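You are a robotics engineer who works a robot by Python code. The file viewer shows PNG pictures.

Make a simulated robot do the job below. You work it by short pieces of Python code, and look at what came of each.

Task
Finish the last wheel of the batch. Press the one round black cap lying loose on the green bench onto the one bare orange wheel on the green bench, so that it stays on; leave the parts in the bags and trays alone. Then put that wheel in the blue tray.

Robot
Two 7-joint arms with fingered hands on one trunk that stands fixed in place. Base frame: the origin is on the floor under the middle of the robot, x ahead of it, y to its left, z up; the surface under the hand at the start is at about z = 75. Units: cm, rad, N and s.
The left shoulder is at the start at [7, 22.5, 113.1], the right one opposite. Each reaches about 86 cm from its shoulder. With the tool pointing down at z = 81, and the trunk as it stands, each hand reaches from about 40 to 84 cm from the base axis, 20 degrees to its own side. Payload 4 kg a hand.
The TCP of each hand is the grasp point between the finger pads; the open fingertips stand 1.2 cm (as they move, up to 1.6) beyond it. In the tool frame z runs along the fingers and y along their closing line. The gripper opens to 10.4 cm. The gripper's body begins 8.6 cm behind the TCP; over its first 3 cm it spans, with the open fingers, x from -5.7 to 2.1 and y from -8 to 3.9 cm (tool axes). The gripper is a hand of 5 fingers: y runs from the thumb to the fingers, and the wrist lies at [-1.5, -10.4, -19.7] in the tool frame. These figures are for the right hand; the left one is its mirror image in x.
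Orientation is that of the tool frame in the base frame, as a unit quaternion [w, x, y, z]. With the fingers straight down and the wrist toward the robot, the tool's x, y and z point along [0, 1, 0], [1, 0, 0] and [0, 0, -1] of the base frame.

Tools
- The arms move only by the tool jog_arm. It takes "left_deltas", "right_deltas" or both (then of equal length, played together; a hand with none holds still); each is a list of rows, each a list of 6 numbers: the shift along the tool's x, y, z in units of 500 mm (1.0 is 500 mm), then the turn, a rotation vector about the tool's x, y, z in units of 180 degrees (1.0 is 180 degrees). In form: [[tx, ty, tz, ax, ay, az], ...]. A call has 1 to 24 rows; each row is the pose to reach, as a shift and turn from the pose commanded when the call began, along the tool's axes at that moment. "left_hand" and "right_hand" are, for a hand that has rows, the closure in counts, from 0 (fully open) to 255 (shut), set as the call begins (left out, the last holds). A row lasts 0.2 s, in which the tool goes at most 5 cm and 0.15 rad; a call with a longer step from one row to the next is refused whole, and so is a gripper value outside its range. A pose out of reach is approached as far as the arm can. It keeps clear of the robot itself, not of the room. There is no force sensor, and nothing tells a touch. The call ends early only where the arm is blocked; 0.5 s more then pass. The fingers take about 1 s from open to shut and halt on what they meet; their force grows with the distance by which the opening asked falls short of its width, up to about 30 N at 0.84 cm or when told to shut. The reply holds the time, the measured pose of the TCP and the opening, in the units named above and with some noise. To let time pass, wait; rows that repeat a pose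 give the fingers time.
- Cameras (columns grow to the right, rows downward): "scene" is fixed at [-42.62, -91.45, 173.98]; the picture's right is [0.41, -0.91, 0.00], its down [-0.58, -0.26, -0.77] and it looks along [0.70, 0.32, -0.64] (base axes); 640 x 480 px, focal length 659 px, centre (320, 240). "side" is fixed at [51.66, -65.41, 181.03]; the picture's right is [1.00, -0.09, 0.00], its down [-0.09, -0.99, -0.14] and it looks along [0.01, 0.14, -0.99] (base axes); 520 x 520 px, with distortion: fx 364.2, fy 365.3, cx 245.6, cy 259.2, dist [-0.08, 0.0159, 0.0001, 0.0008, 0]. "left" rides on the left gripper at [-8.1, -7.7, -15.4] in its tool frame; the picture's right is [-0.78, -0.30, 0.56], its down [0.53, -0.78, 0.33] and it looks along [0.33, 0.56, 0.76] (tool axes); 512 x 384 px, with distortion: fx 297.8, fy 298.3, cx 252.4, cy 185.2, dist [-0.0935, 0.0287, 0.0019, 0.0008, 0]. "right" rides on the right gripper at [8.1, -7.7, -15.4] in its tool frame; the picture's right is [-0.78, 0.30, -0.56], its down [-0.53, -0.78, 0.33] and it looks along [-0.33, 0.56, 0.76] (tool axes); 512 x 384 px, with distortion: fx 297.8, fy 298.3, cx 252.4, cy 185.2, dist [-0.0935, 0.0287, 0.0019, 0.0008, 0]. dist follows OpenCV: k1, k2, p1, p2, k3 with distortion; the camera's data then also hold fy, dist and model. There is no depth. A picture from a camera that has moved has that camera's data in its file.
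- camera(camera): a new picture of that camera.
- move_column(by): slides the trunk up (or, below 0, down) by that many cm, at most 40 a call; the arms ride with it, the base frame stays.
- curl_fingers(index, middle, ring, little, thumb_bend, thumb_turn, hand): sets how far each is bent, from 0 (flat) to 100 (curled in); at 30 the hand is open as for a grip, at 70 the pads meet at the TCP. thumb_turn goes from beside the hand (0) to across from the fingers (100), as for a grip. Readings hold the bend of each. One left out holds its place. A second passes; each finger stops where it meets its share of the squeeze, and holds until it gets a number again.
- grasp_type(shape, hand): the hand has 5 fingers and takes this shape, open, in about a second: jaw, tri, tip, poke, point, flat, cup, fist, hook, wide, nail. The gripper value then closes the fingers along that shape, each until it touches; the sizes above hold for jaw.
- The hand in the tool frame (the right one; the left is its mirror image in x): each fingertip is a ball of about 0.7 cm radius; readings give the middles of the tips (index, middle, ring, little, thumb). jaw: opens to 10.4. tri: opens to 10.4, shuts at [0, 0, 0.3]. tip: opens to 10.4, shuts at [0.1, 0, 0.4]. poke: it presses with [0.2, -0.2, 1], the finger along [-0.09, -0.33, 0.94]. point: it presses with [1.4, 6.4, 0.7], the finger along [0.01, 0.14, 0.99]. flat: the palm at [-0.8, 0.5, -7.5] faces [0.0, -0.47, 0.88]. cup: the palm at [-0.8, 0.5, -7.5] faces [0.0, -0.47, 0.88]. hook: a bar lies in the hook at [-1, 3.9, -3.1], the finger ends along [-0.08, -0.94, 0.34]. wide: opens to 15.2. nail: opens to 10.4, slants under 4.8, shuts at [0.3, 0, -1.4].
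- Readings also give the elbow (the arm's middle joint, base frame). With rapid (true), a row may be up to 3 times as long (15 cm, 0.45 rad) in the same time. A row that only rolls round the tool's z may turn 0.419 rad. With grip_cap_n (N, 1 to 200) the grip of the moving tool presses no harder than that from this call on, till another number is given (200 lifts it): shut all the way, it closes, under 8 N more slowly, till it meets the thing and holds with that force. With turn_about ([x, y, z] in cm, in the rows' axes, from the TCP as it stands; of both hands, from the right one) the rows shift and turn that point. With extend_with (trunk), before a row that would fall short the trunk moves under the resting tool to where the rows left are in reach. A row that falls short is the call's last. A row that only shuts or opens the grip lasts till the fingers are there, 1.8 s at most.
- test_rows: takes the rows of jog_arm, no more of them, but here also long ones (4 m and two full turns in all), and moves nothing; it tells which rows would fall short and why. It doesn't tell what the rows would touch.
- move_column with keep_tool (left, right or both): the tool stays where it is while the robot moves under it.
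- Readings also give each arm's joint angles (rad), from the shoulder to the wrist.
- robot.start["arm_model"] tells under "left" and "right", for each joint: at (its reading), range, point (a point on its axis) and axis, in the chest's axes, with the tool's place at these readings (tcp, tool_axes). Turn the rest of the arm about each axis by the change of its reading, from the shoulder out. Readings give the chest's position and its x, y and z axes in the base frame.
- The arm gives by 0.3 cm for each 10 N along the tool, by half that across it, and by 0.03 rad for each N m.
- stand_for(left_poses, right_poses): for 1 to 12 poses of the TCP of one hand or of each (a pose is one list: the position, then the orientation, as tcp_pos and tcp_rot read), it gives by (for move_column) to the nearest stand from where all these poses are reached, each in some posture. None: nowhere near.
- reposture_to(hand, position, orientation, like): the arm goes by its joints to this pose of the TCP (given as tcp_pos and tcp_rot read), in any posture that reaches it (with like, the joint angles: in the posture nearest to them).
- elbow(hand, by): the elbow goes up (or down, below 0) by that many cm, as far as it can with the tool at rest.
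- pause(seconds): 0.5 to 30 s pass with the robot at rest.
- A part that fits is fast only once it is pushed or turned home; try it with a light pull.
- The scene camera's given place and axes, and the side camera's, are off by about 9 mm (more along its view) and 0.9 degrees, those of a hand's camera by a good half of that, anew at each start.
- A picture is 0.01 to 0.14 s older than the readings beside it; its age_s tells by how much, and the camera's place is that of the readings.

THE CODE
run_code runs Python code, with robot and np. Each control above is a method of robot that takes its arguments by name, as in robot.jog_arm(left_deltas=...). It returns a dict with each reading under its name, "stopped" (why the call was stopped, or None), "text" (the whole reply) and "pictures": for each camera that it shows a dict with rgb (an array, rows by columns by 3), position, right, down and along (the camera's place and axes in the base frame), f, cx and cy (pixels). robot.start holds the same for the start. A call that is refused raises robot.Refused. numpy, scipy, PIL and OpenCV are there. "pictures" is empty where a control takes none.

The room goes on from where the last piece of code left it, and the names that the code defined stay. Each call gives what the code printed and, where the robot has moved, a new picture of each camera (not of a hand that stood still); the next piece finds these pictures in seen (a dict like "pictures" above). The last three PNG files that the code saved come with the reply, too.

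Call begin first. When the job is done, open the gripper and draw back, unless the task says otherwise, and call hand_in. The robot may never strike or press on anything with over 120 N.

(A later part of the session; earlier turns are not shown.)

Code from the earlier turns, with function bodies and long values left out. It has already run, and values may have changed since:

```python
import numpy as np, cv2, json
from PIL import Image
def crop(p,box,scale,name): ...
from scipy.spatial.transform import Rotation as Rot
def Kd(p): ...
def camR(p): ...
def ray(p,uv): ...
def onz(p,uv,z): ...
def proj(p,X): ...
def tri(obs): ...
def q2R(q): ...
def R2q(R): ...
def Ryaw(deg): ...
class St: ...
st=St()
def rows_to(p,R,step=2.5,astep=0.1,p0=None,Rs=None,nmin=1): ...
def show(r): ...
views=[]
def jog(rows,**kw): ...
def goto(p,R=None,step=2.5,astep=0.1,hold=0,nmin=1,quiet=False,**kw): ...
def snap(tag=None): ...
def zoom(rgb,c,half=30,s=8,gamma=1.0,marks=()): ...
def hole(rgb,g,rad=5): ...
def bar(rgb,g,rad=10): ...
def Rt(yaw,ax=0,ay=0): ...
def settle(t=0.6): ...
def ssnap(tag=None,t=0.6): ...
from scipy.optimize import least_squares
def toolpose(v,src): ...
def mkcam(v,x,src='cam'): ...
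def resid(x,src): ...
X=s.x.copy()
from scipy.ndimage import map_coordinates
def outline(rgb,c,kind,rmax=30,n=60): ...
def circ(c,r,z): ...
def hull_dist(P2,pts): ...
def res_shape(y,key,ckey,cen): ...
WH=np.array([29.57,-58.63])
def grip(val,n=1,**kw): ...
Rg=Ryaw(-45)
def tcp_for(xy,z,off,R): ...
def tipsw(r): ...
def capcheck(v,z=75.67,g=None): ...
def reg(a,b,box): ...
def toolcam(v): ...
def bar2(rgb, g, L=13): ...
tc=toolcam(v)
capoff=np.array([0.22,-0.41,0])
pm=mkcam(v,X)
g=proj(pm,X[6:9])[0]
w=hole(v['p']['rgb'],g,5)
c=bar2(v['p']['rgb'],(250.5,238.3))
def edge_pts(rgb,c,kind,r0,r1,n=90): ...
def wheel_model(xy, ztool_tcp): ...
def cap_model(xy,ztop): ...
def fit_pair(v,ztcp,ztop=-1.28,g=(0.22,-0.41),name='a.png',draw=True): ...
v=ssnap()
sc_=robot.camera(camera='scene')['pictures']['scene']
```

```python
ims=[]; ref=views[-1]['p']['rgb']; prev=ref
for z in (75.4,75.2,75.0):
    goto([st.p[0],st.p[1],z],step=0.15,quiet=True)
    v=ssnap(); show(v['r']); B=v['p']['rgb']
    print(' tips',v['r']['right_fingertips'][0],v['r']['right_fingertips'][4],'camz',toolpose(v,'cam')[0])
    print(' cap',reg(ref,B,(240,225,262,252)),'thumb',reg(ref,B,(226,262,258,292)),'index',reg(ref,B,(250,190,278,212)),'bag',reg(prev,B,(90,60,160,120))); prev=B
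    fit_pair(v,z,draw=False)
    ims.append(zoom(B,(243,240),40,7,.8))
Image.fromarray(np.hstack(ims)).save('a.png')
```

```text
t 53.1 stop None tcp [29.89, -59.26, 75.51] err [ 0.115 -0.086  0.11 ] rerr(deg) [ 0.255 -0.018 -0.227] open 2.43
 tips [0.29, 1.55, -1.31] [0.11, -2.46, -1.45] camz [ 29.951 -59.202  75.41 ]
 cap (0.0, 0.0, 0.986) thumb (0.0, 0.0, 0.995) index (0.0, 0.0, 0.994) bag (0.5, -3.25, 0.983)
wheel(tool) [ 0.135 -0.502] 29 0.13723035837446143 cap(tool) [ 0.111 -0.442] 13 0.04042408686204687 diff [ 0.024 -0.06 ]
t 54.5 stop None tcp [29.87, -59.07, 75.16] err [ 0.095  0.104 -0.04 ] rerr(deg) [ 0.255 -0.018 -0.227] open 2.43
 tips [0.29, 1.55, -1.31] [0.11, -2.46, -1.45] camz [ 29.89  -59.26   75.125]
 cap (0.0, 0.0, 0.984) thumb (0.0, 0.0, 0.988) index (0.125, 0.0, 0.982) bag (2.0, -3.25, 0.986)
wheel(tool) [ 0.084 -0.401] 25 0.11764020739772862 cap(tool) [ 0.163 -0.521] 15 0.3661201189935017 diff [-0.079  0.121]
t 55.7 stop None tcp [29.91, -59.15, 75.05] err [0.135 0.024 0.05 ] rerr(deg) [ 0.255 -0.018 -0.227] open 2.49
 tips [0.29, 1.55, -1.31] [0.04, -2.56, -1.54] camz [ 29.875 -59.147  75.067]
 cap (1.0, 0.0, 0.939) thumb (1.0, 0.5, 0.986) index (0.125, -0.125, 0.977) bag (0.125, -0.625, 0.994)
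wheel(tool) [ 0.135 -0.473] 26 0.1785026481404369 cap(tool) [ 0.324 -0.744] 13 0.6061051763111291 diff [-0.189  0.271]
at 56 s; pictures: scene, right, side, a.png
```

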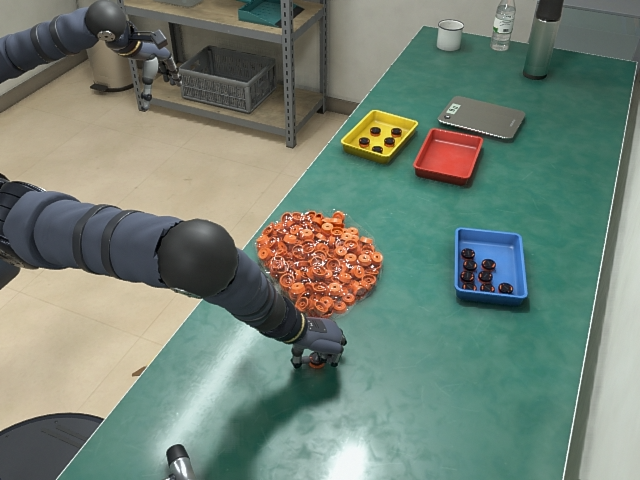

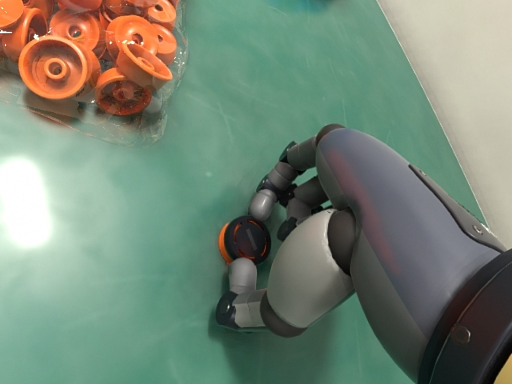

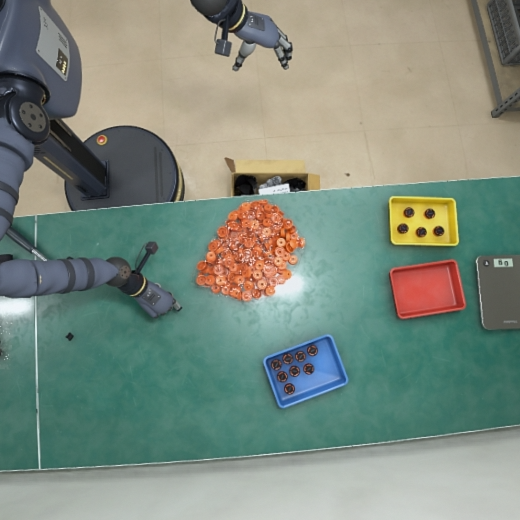

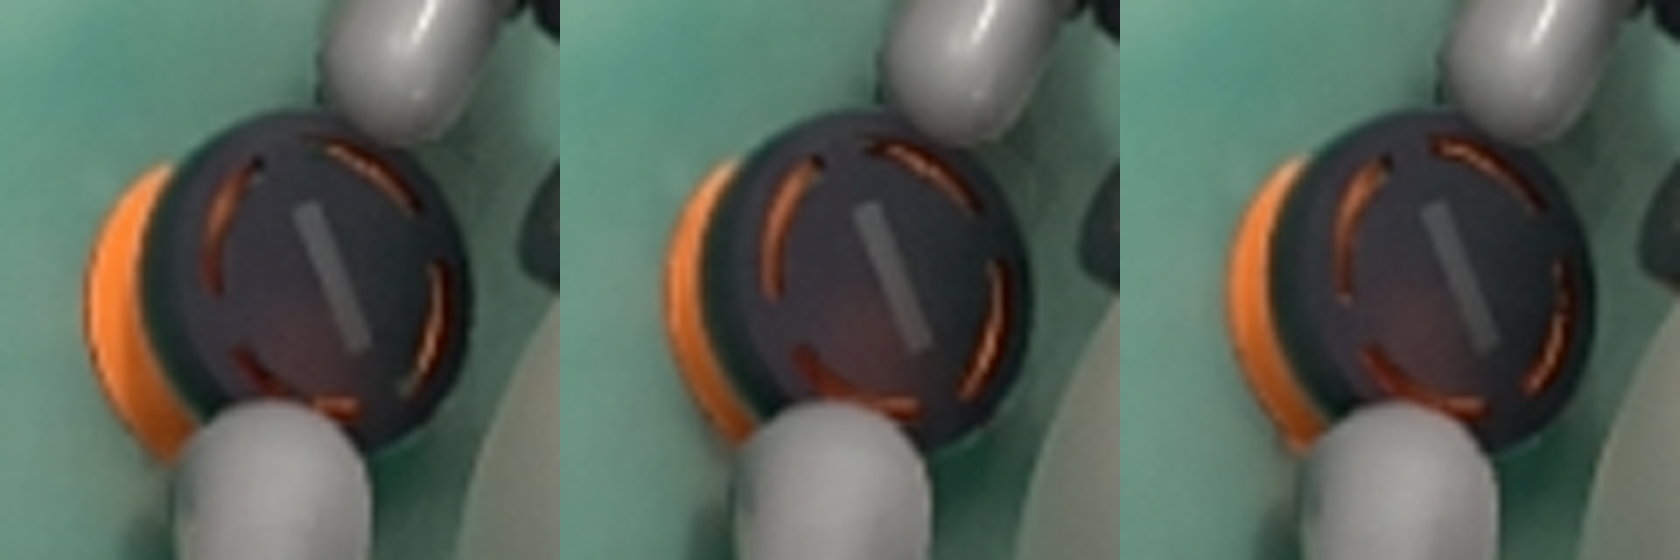

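```python
goto([st.p[0],st.p[1],75.05],step=0.15,quiet=True)
r=grip(145,3); show(r); print(r['right_fingertips'][0],r['right_fingertips'][4])
v=ssnap(); a=zoom(v['p']['rgb'],(243,240),50,7,.8)
goto([st.p[0],st.p[1],78.5],step=0.7,quiet=True)
v=ssnap(); show(v['r']); v_rest=v
b=zoom(v['p']['rgb'],(228,245),50,7,.8)
Image.fromarray(np.hstack([a,b])).save('a.png')
```

```text
t 57.6 stop None tcp [29.91, -59.16, 75.0] err [ 0.135  0.014 -0.05 ] rerr(deg) [ 0.255 -0.018 -0.227] open 4.53
[0.1, 2.9, -1.36] [0.13, -3.11, -1.46]
t 60.2 stop None tcp [29.73, -59.1, 78.47] err [-0.045  0.074 -0.03 ] rerr(deg) [ 0.255 -0.018 -0.227] open 4.53
at 60 s; pictures: scene, right, side, a.png
```

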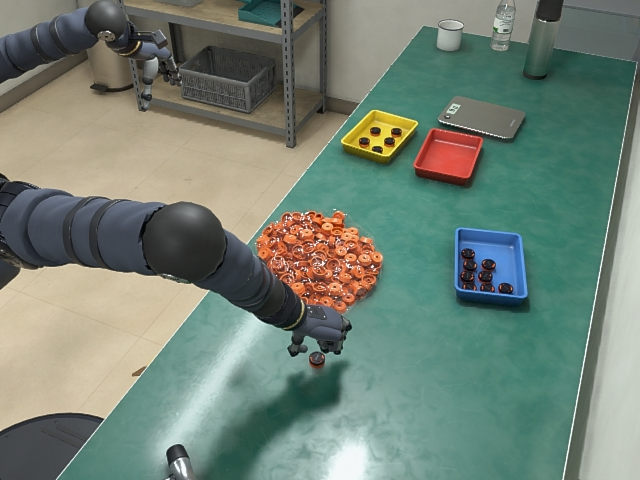

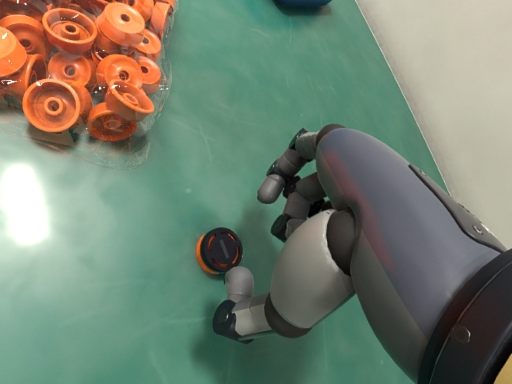

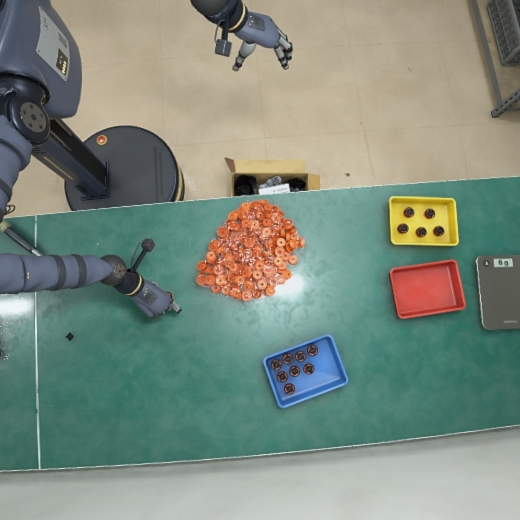

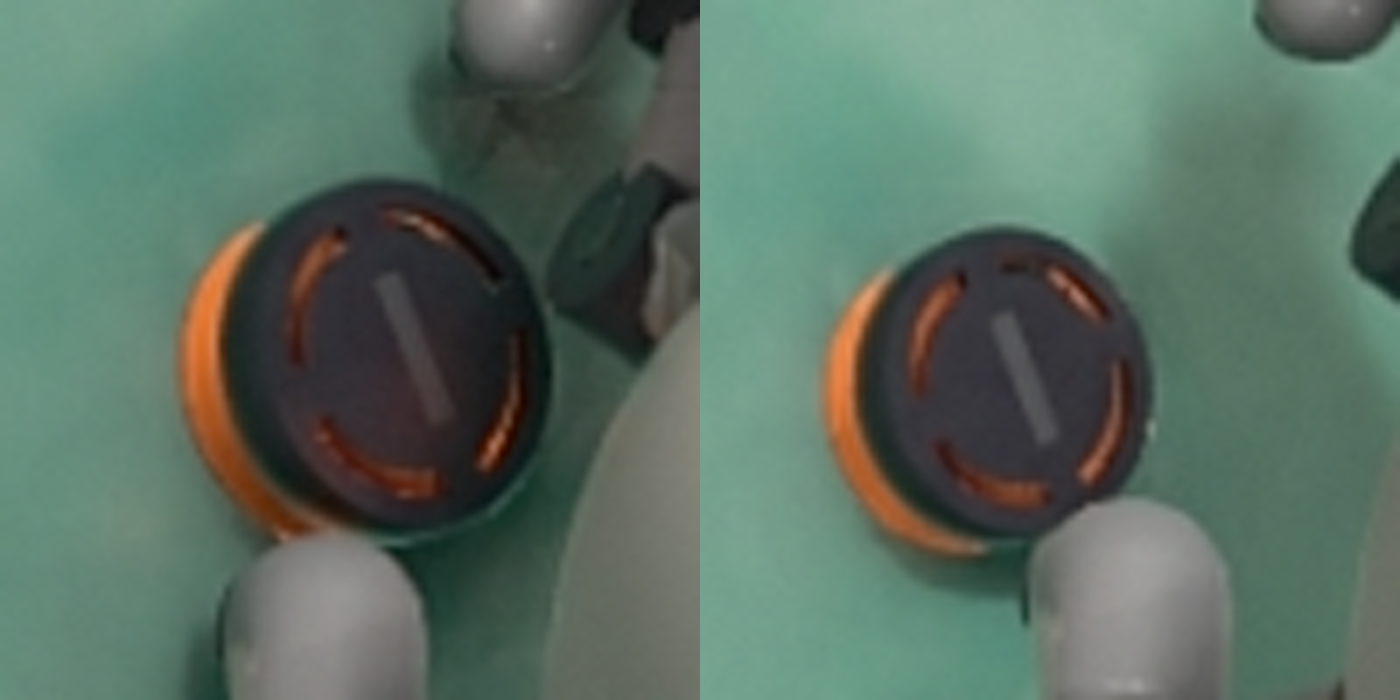

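```python
goto([st.p[0],st.p[1],81.5],step=1.5,quiet=True)
r=robot.grasp_type(shape='poke',hand='right'); st.last=r; print(r['right_fingertips'],r['right_bend'],r['right_opening'])
v=ssnap(); show(v['r']); print(v['r']['right_fingertips'])
tipsT=np.array(v['r']['right_fingertips'])
Image.fromarray(zoom(v['p']['rgb'],(240,245),80,6,.8,marks=list(proj(tc,tipsT))+[tuple(proj(tc,[.2,-.2,1])[0])+((255,0,0),)])).save('a.png')
```

```text
[[0.19, 0.28, 0.47], [-0.85, -0.26, -4.55], [-2.46, -0.79, -5.15], [-3.91, -0.89, -5.68], [1.3, 0.04, -3.9]] [70.0, 92.0, 93.0, 93.0, 100.0, 90.0] 0.0
t 63.2 stop None tcp [29.94, -59.2, 81.55] err [ 0.165 -0.026  0.05 ] rerr(deg) [ 0.361  0.026 -0.227] open 0.0
[[0.26, 0.14, 0.29], [-0.93, -0.44, -4.73], [-2.52, -0.71, -5.56], [-3.67, -0.86, -6.17], [0.7, -0.29, -4.04]]
at 63 s; pictures: scene, right, side, a.png
```

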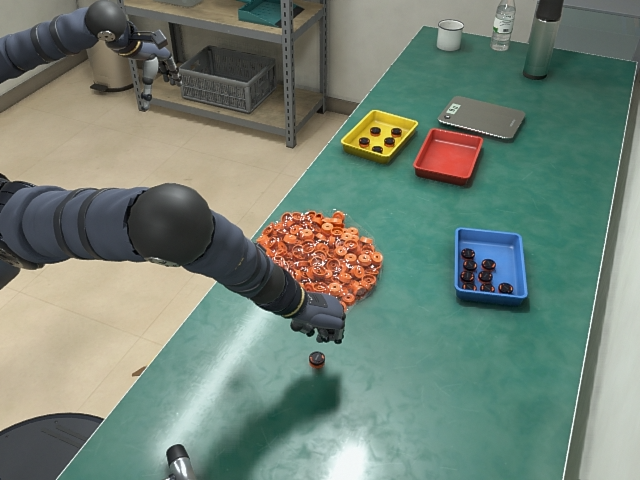

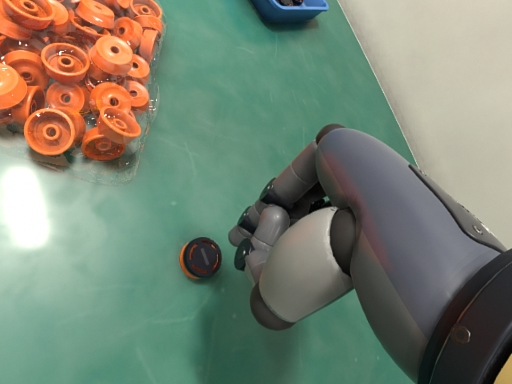

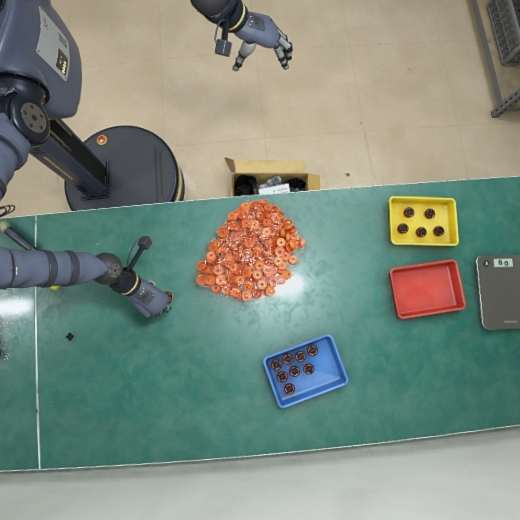

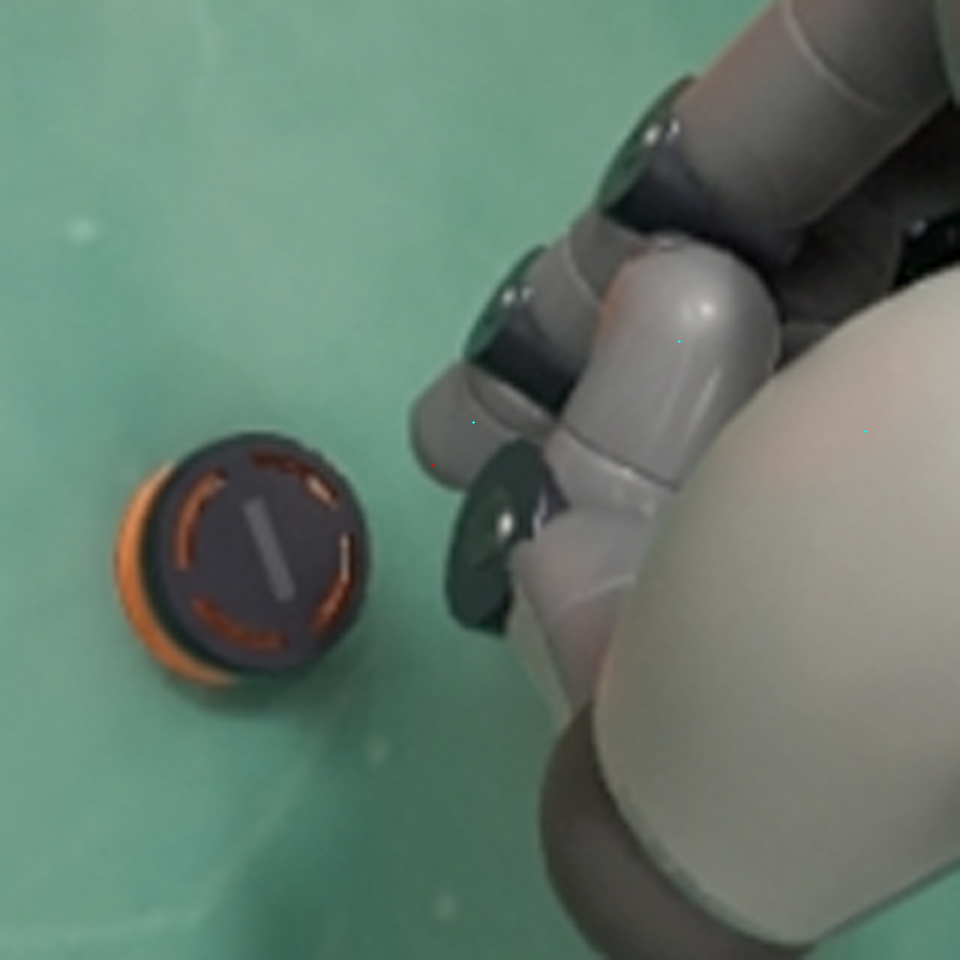

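```python
v_ref=views[-1]; ref_pose=(st.p.copy(),st.R.copy())
f=np.array([-0.09,-0.33,0.94]); f/=np.linalg.norm(f)
ax=np.cross(f,[0,0,1]); Rfix=Rot.from_rotvec(ax/np.linalg.norm(ax)*np.arccos(f[2])*0.85).as_matrix()
Rp=Rg@Rfix
tipc=np.array([0.25,0.12,0.29])
WH2=np.array([29.57,-58.70])
def press_pose(zbottom): return np.array([WH2[0],WH2[1],zbottom+0.7])-Rp@tipc
print(robot.test_rows(right_deltas=rows_to(press_pose(75.0),Rp))['text'])
r=goto(press_pose(79),Rp,step=1.0,astep=0.06)
v=ssnap(); show(v['r']); print(v['r']['right_fingertips'],v['r']['right_joint angles'],v['r']['right_elbow']); v_ref2=v; ref_pose2=(st.p.copy(),st.R.copy())
pm=mkcam(v,X)
Image.fromarray(zoom(v['p']['rgb'],(230,255),60,8,.8,marks=list(proj(tc,[tipc]))+list(proj(pm,[[WH2[0],WH2[1],76.42]])))).save('a.png')
```

```text
every row is in reach
right fingertips at the last pose, as now bent (base frame): [[29.6, -58.7, 75.7], [27.2, -58.4, 80.3], [25.7, -59.2, 80.8], [24.6, -59.9, 81.4], [28.5, -57.4, 79.8]]
t 64.6 stop None tcp [29.35, -58.67, 79.91] err [ 0.108  0.084 -0.014] rerr(deg) [ 0.234  0.008 -0.141] open 0.0
t 65.2 stop None tcp [29.37, -58.7, 79.87] err [ 0.128  0.054 -0.054] rerr(deg) [ 0.247  0.019 -0.184] open 0.0
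[[0.26, 0.14, 0.29], [-0.93, -0.44, -4.73], [-2.52, -0.71, -5.56], [-3.67, -0.86, -6.17], [0.59, -0.25, -4.05]] [0.726, 1.983, -1.728, 2.162, -0.309, -0.764, 2.435] [-0.65, -53.34, 121.48]
at 65 s; pictures: scene, right, side, a.png
```

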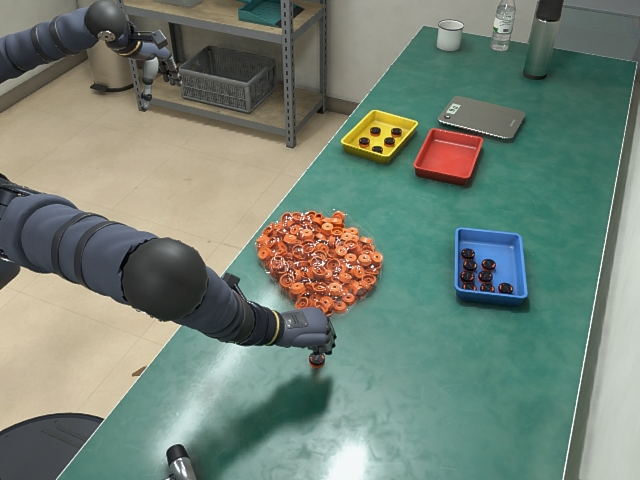

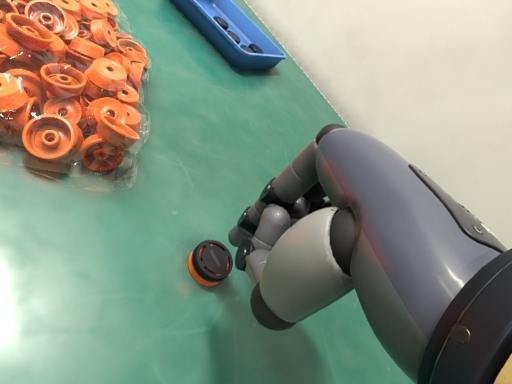

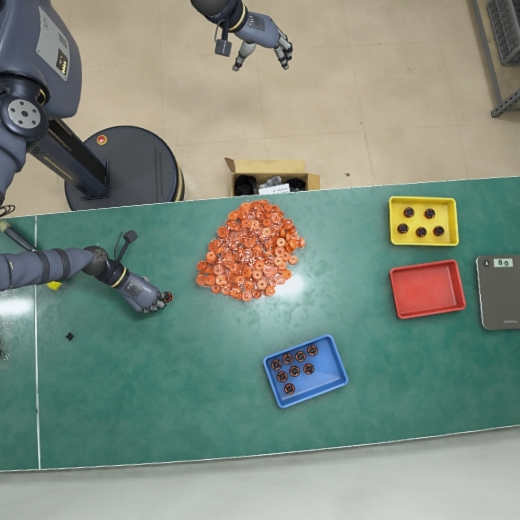

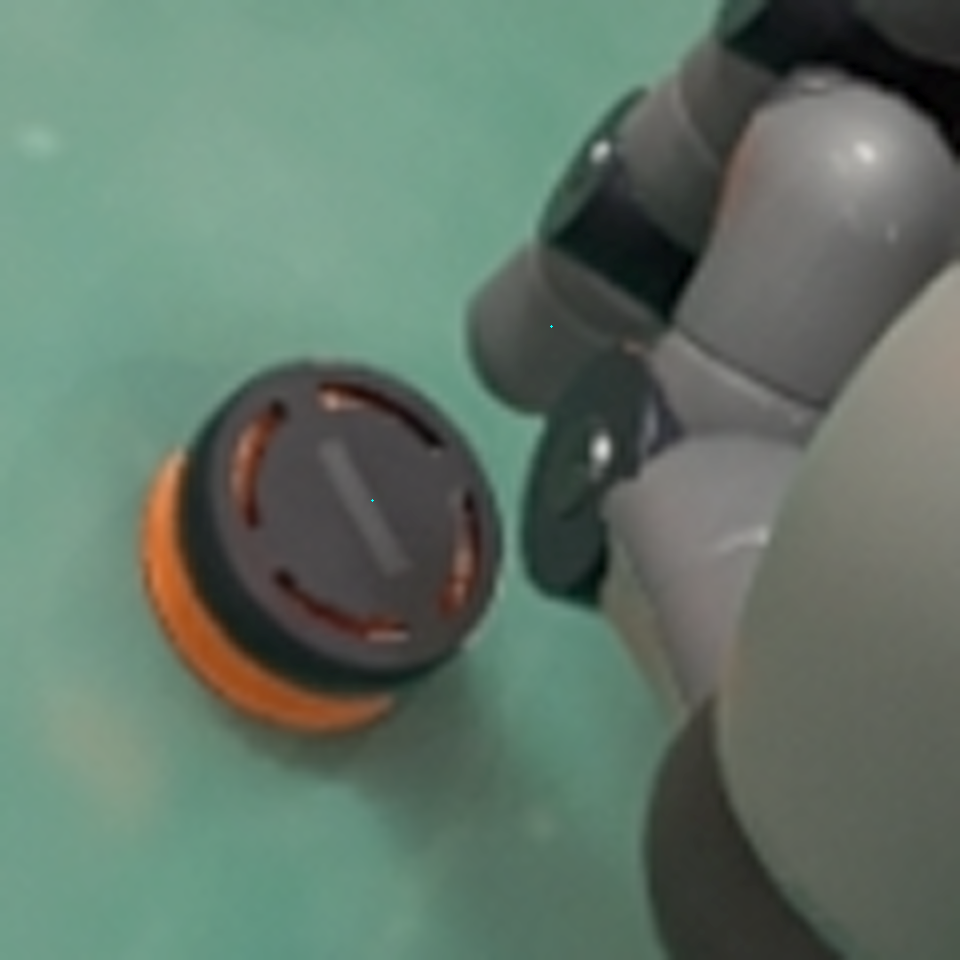

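```python
ims=[]
def tipz(r):
    return (np.array(r['right_tcp_pos'])+q2R(r['right_tcp_rot'])@np.array(r['right_fingertips'][0]))
goto(press_pose(76.7),Rp,step=0.6,quiet=True)
for zb in (76.7,76.35,76.0,75.7):
    r=goto(press_pose(zb),Rp,step=0.15,quiet=True)
    v=ssnap(); show(v['r']); print('  zb',zb,'tip',tipz(v['r'])-[0,0,.7],v['r']['right_fingertips'][0],'cam',toolpose(v,'cam')[0])
    ims.append(zoom(v['p']['rgb'],(230,243),36,6,.8))
    if r['stopped']: break
Image.fromarray(np.hstack(ims)).save('a.png')
```

```text
t 67.2 stop None tcp [29.32, -58.77, 77.62] err [ 0.078 -0.016 -0.004] rerr(deg) [ 0.247  0.019 -0.184] open 0.0
  zb 76.7 tip [ 29.669 -58.723  76.702] [0.26, 0.14, 0.29] cam [ 29.306 -58.721  77.568]
t 68.7 stop None tcp [29.25, -58.73, 77.27] err [ 0.008  0.024 -0.004] rerr(deg) [ 0.204  0.124 -0.197] open 0.0
  zb 76.35 tip [ 29.598 -58.683  76.352] [0.26, 0.14, 0.29] cam [ 29.321 -58.768  77.344]
t 70.7 stop None tcp [29.44, -58.67, 77.26] err [0.198 0.084 0.336] rerr(deg) [ 0.267 -0.083 -0.023] open 0.0
  zb 76.0 tip [ 29.69  -58.597  76.355] [0.21, 0.06, 0.25] cam [ 29.368 -58.64   77.204]
t 73.0 stop None tcp [29.37, -58.97, 77.22] err [ 0.128 -0.216  0.596] rerr(deg) [-0.088 -0.388 -0.26 ] open 0.0
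  zb 75.7 tip [ 29.586 -58.863  76.311] [0.21, 0.01, 0.24] cam [ 29.411 -58.825  77.228]
at 73 s; pictures: scene, right, side, a.png
```

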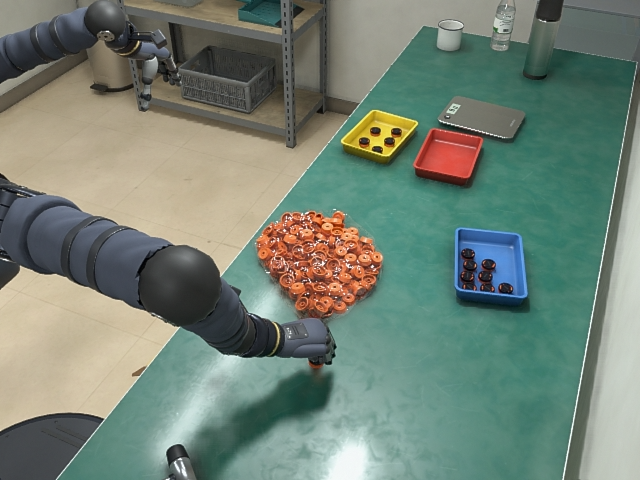

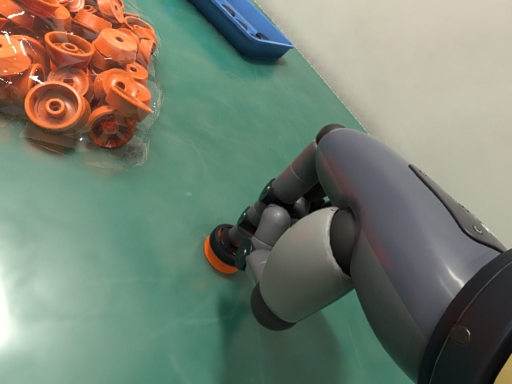

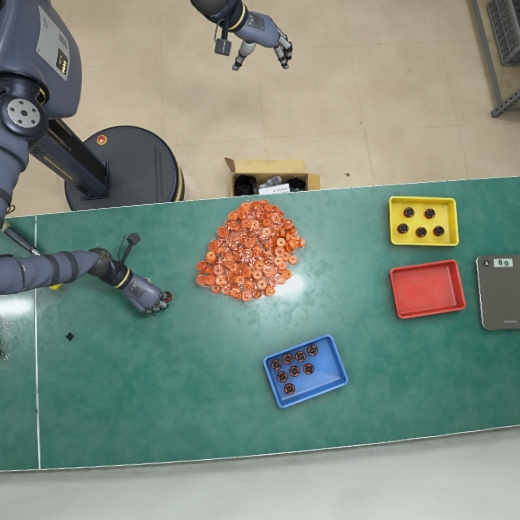

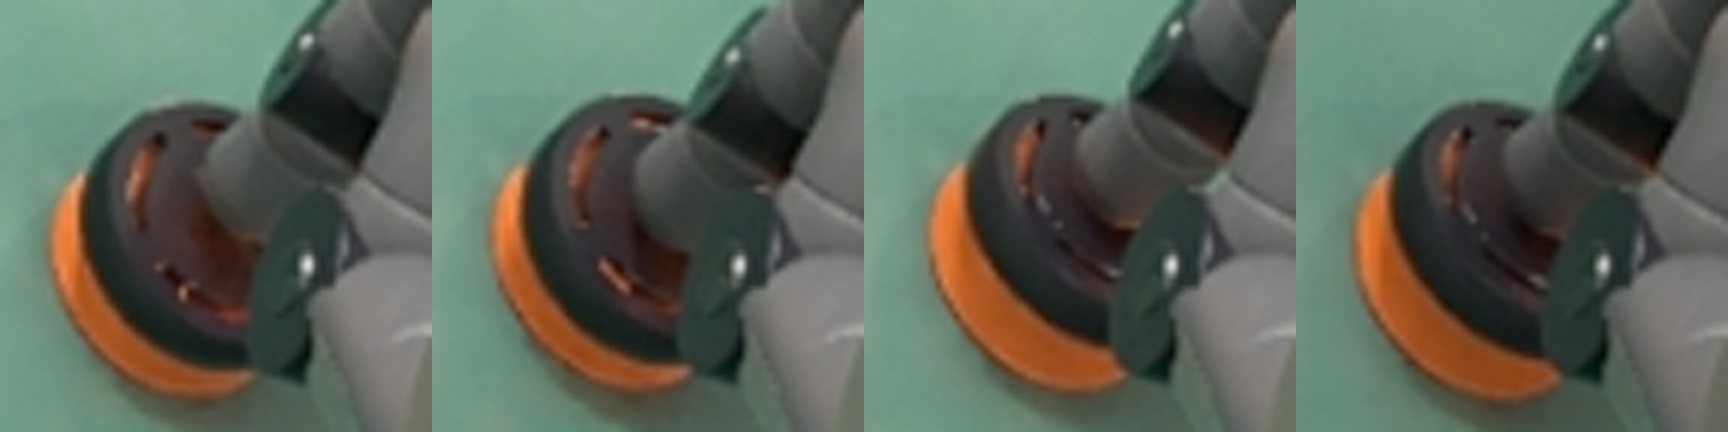

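```python
goto(press_pose(76.7),Rp,step=0.25,quiet=True)
v=ssnap(); a=zoom(v['p']['rgb'],(230,243),36,9,.7)
goto(ref_pose2[0],ref_pose2[1],step=0.6,quiet=True)
v=ssnap(); show(v['r'])
Image.fromarray(np.hstack([a,zoom(v_ref2['p']['rgb'],(212,262),36,9,.7),zoom(v['p']['rgb'],(212,262),36,9,.7)])).save('a.png')
```

```text
t 76.8 stop None tcp [29.33, -58.75, 79.92] err [ 0.088  0.004 -0.004] rerr(deg) [ 0.308  0.167 -0.187] open 0.0
at 77 s; pictures: scene, right, side, a.png
```

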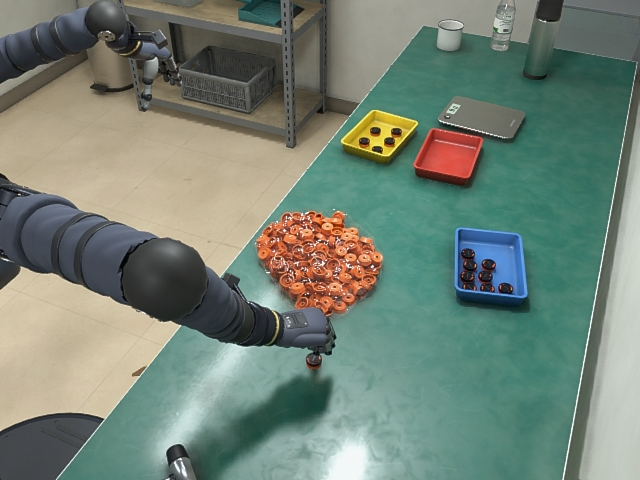

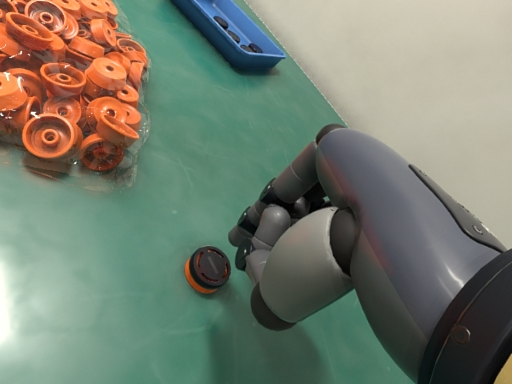

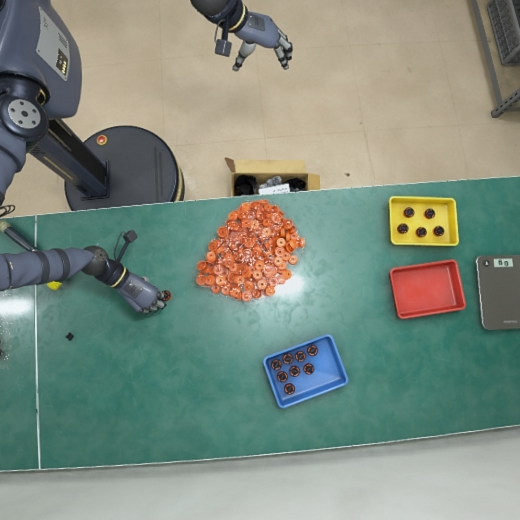

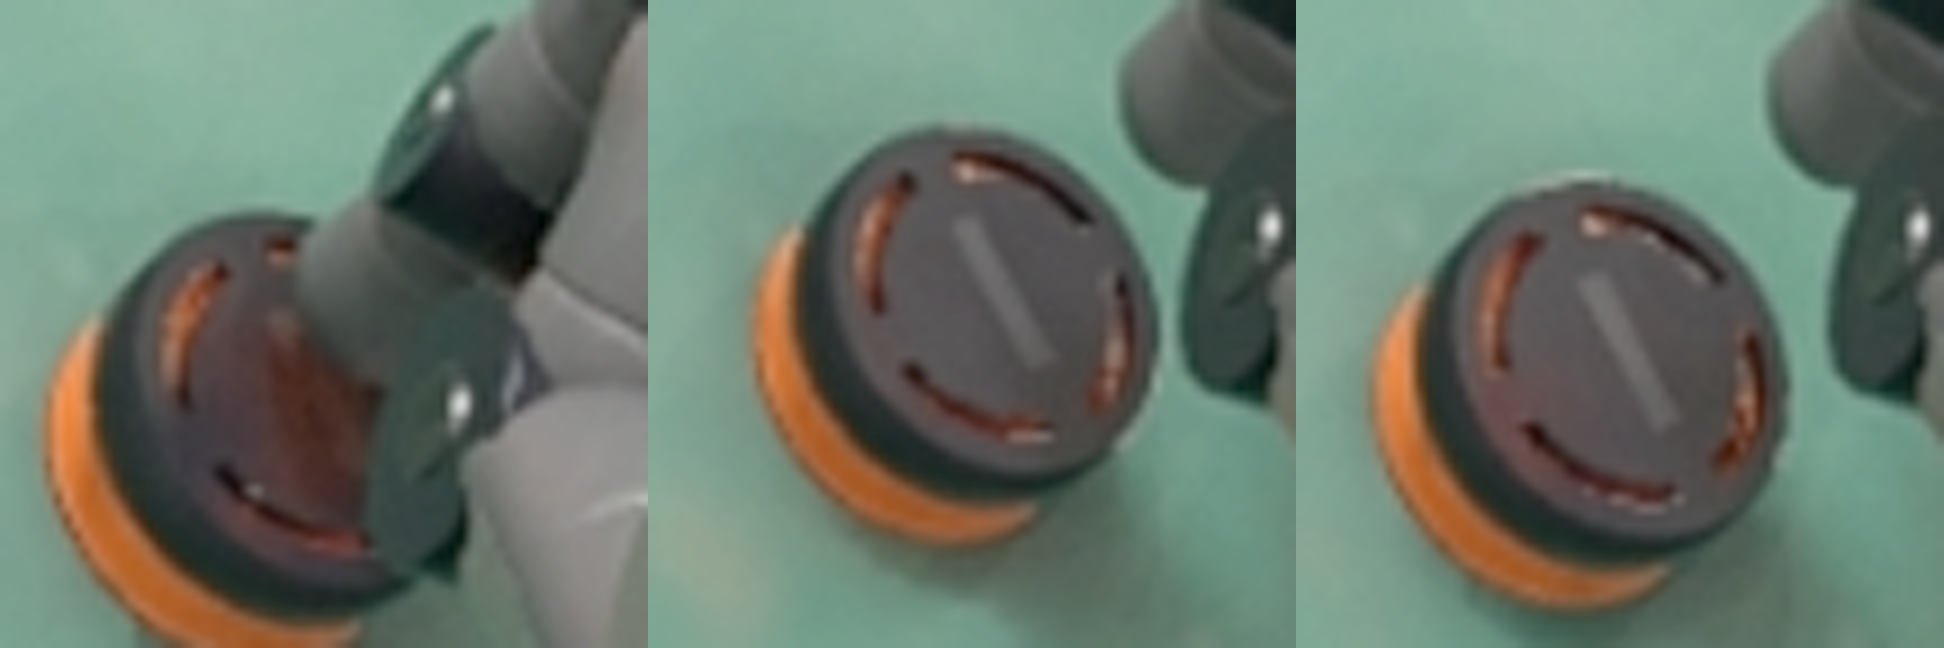

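```python
v_t=views[-1]
goto(ref_pose[0],ref_pose[1],step=1.0,astep=0.06,quiet=True)
v=ssnap(); v_u=v
Image.fromarray(np.hstack([zoom(v_ref['p']['rgb'],(200,260),36,9,.7),zoom(v['p']['rgb'],(200,260),36,9,.7)])).save('a.png')
r=robot.grasp_type(shape='tri',hand='right'); st.last=r; print(r['right_fingertips'],r['right_opening'])
ims=[]
for val in (225,240,250):
    r=grip(val,6,grip_cap_n=200); r=settle(); print(val,r['right_opening'],r['right_fingertips'],r['right_bend'])
    v=snap(); ims.append(zoom(v['p']['rgb'],(240,245),50,6,.8,marks=list(proj(tc,np.array(r['right_fingertips'])[[0,1,4]]))))
Image.fromarray(np.hstack(ims)).save('b.png')
```

```text
[[0.87, 5.75, 0.27], [-0.92, 5.27, 0.46], [-2.52, -0.71, -5.56], [-3.67, -0.86, -6.17], [0.04, -5.62, 0.32]] 9.6
225 1.1 [[0.96, 1.3, 0.44], [-0.76, 1.27, 0.39], [-2.52, -0.71, -5.56], [-3.62, -0.76, -6.2], [-0.01, -1.38, 0.31]] [65.0, 66.0, 95.0, 96.0, 66.0, 100.0]
240 0.47 [[0.82, 1.16, 0.54], [-0.94, 1.02, 0.38], [-2.43, -0.73, -5.59], [-3.62, -0.76, -6.2], [0.05, -1.16, 0.31]] [66.0, 68.0, 95.0, 96.0, 68.0, 100.0]
250 0.16 [[0.83, 0.78, 0.42], [-0.86, 0.75, 0.39], [-2.45, -0.68, -5.53], [-3.61, -0.79, -6.05], [-0.02, -0.91, 0.35]] [70.0, 69.0, 95.0, 96.0, 70.0, 100.0]
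at 88 s; pictures: scene, right, side, a.png, b.png
```

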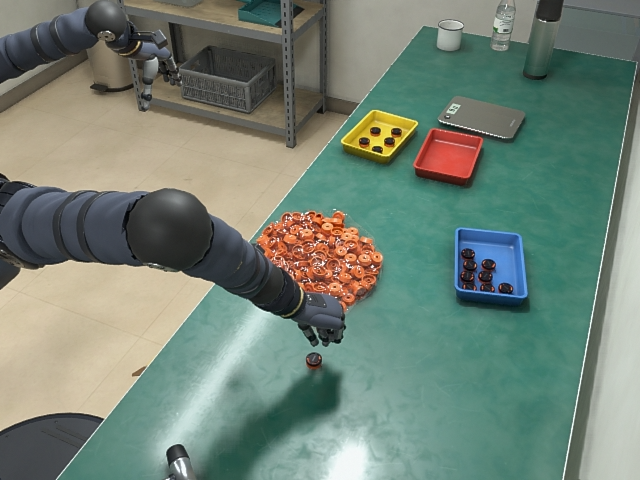

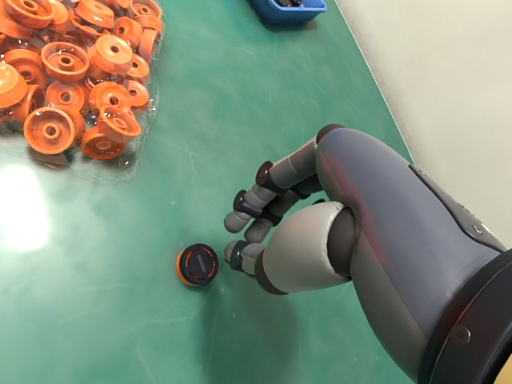

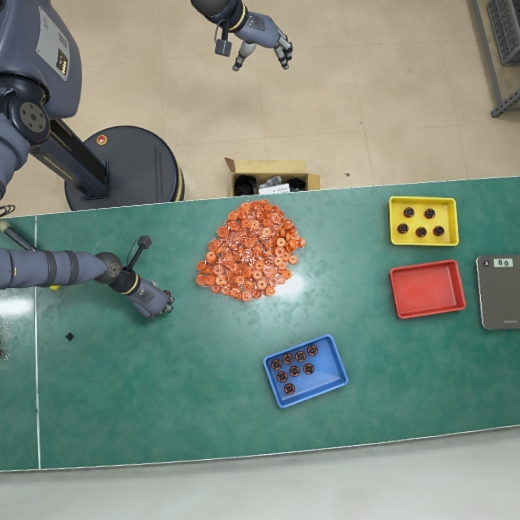

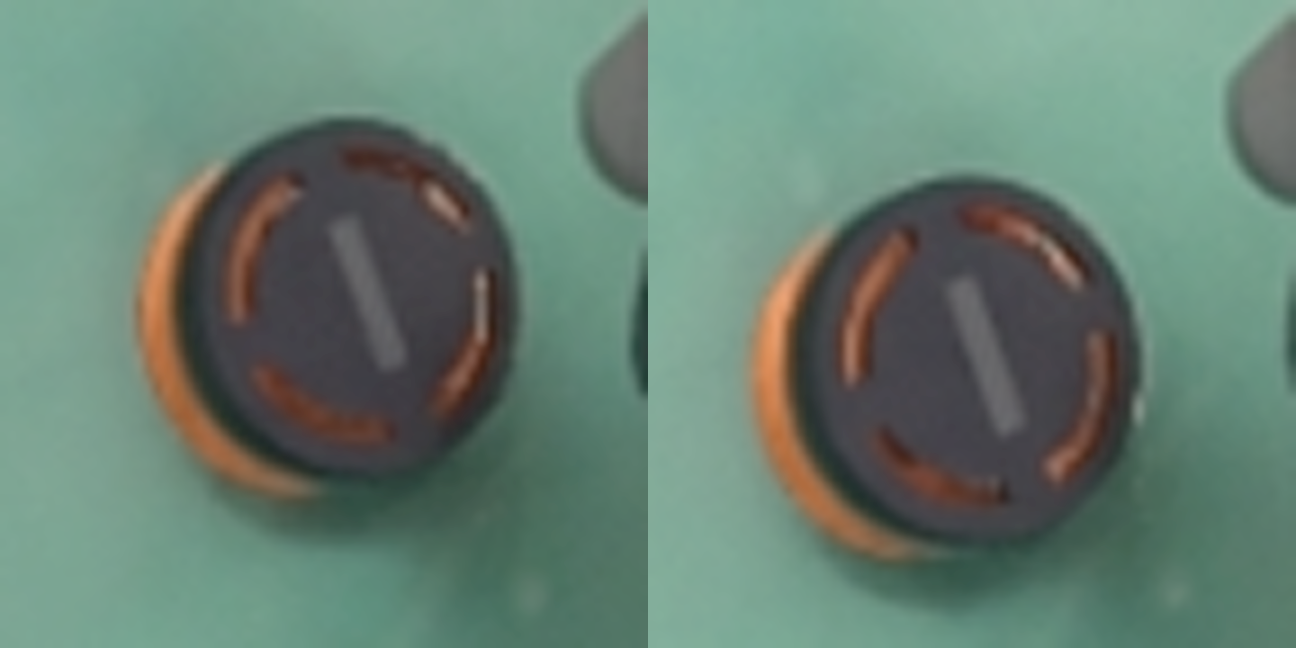

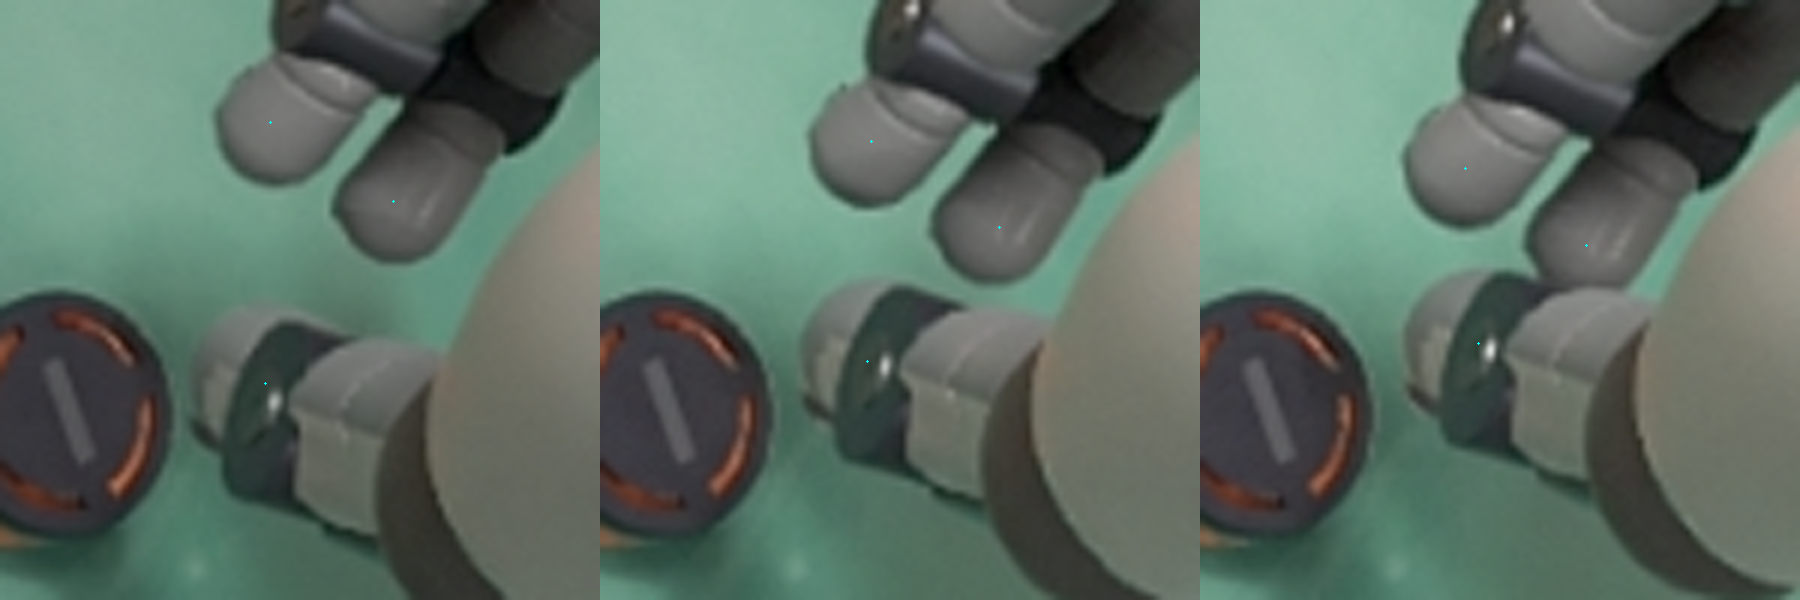

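```python
w_old=onz(mkcam(v_ref,X,'cam'),(204.4,256.2),76.42); w_new=onz(mkcam(v_u,X,'cam'),(201.2,263.2),76.42)
print(w_old,w_new)
t_old=onz(tc,(204.4,256.2),81.5-76.42); t_new=onz(tc,(201.2,263.2),81.5-76.42)
print(t_old,t_new, ref_pose[0]+Rg@t_old, ref_pose[0]+Rg@t_new)
WH3=(ref_pose[0]+Rg@t_new)[:2]
trioff=np.array([-0.02,0.12,0])
goto(tcp_for(WH3,79.5,trioff,Rg),Rg,step=0.7,quiet=True)
v=ssnap(); show(v['r']); a=zoom(v['p']['rgb'],(230,243),40,9,.7,marks=list(proj(tc,[[trioff[0],trioff[1],79.5-76.42]])))
goto(tcp_for(WH3,77.85,trioff,Rg),Rg,step=0.4,quiet=True)
v=ssnap(); show(v['r']); print(v['r']['right_fingertips']); b=zoom(v['p']['rgb'],(230,243),40,9,.7,marks=list(proj(tc,circ(trioff,1.52,77.85-76.32)))+list(proj(tc,[[trioff[0],trioff[1],77.85-76.42]])))
Image.fromarray(np.hstack([a,b])).save('a.png')
```

```text
[ 29.615 -58.662  76.42 ] [ 29.166 -58.273  76.42 ]
[ 0.085 -0.534  5.08 ] [ 0.101 -1.123  5.08 ] [ 29.457 -58.737  76.42 ] [ 29.052 -58.31   76.42 ]
t 89.8 stop None tcp [29.16, -58.2, 79.57] err [0.178 0.011 0.07 ] rerr(deg) [-0.255  0.018 -0.227] open 0.16
t 91.8 stop None tcp [29.1, -58.22, 77.82] err [ 0.118 -0.009 -0.03 ] rerr(deg) [-0.255  0.018 -0.227] open 0.16
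[[0.83, 0.78, 0.42], [-0.86, 0.75, 0.39], [-2.45, -0.68, -5.53], [-3.61, -0.79, -6.05], [-0.02, -0.91, 0.35]]
at 92 s; pictures: scene, right, side, a.png
```

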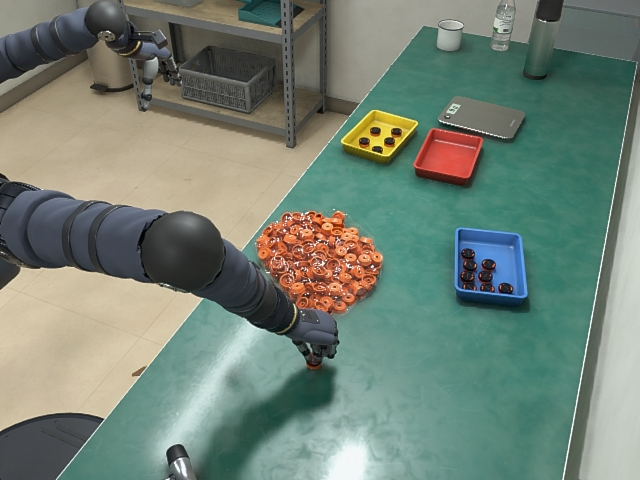

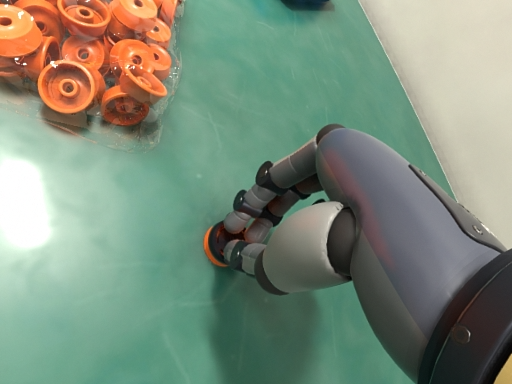

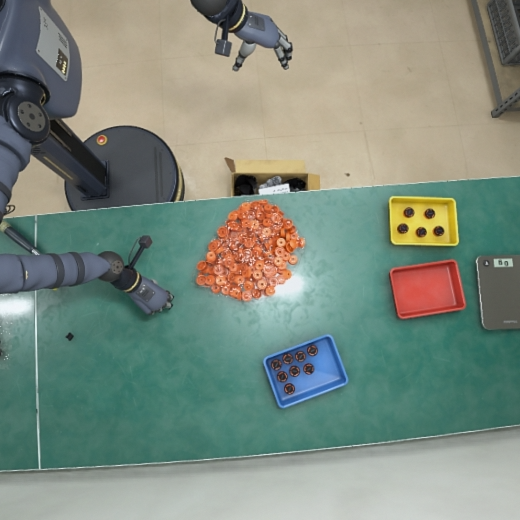

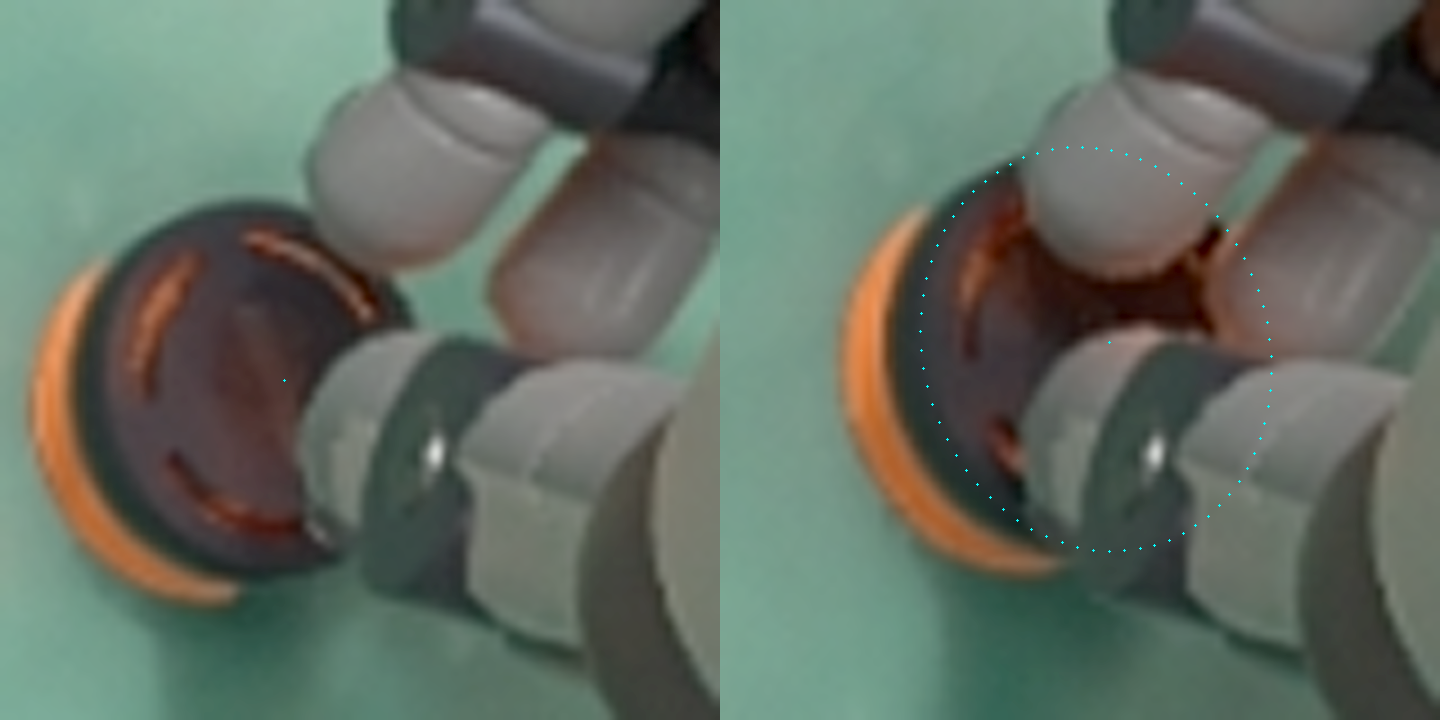

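```python
ims=[]
def press_steps(zs):
    ims=[]
    for z in zs:
        r=goto([st.p[0],st.p[1],z],step=0.12,quiet=True)
        v=ssnap(); show(v['r']); print('  z',z,np.array(v['r']['right_fingertips'])[[0,1,4]].tolist(),'cam',toolpose(v,'cam')[0])
        ims.append(zoom(v['p']['rgb'],(234,241),36,6,.8))
        if r['stopped']: break
    Image.fromarray(np.hstack(ims)).save('a.png')
press_steps((77.5,77.25,77.0,76.7))
```

```text
t 93.7 stop None tcp [29.04, -58.3, 77.56] err [ 0.058 -0.089  0.06 ] rerr(deg) [-0.361 -0.026 -0.227] open 0.36
  z 77.5 [[0.92, 0.82, 0.37], [-0.86, 0.75, 0.39], [0.0, -0.92, 0.21]] cam [ 29.04  -58.197  77.539]
t 95.2 stop None tcp [29.15, -58.17, 77.59] err [0.168 0.041 0.34 ] rerr(deg) [ 0.044 -0.106 -0.184] open 0.39
  z 77.25 [[0.94, 0.8, 0.43], [-0.88, 0.81, 0.38], [-0.05, -0.91, 0.22]] cam [ 29.093 -58.241  77.515]
t 97.0 stop None tcp [28.99, -58.19, 77.4] err [0.008 0.021 0.4  ] rerr(deg) [-0.018 -0.256 -0.184] open 0.32
  z 77.0 [[0.84, 0.52, 0.35], [-0.87, 0.55, 0.31], [-0.02, -0.3, 0.08]] cam [ 29.1   -58.106  77.483]
t 98.7 stop None tcp [29.01, -58.19, 77.42] err [0.028 0.021 0.72 ] rerr(deg) [-0.124 -0.299 -0.227] open 0.17
  z 76.7 [[0.76, 0.52, 0.32], [-0.98, 0.58, 0.24], [0.02, -0.4, 0.08]] cam [ 29.172 -58.26   77.479]
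at 99 s; pictures: scene, right, side, a.png
```

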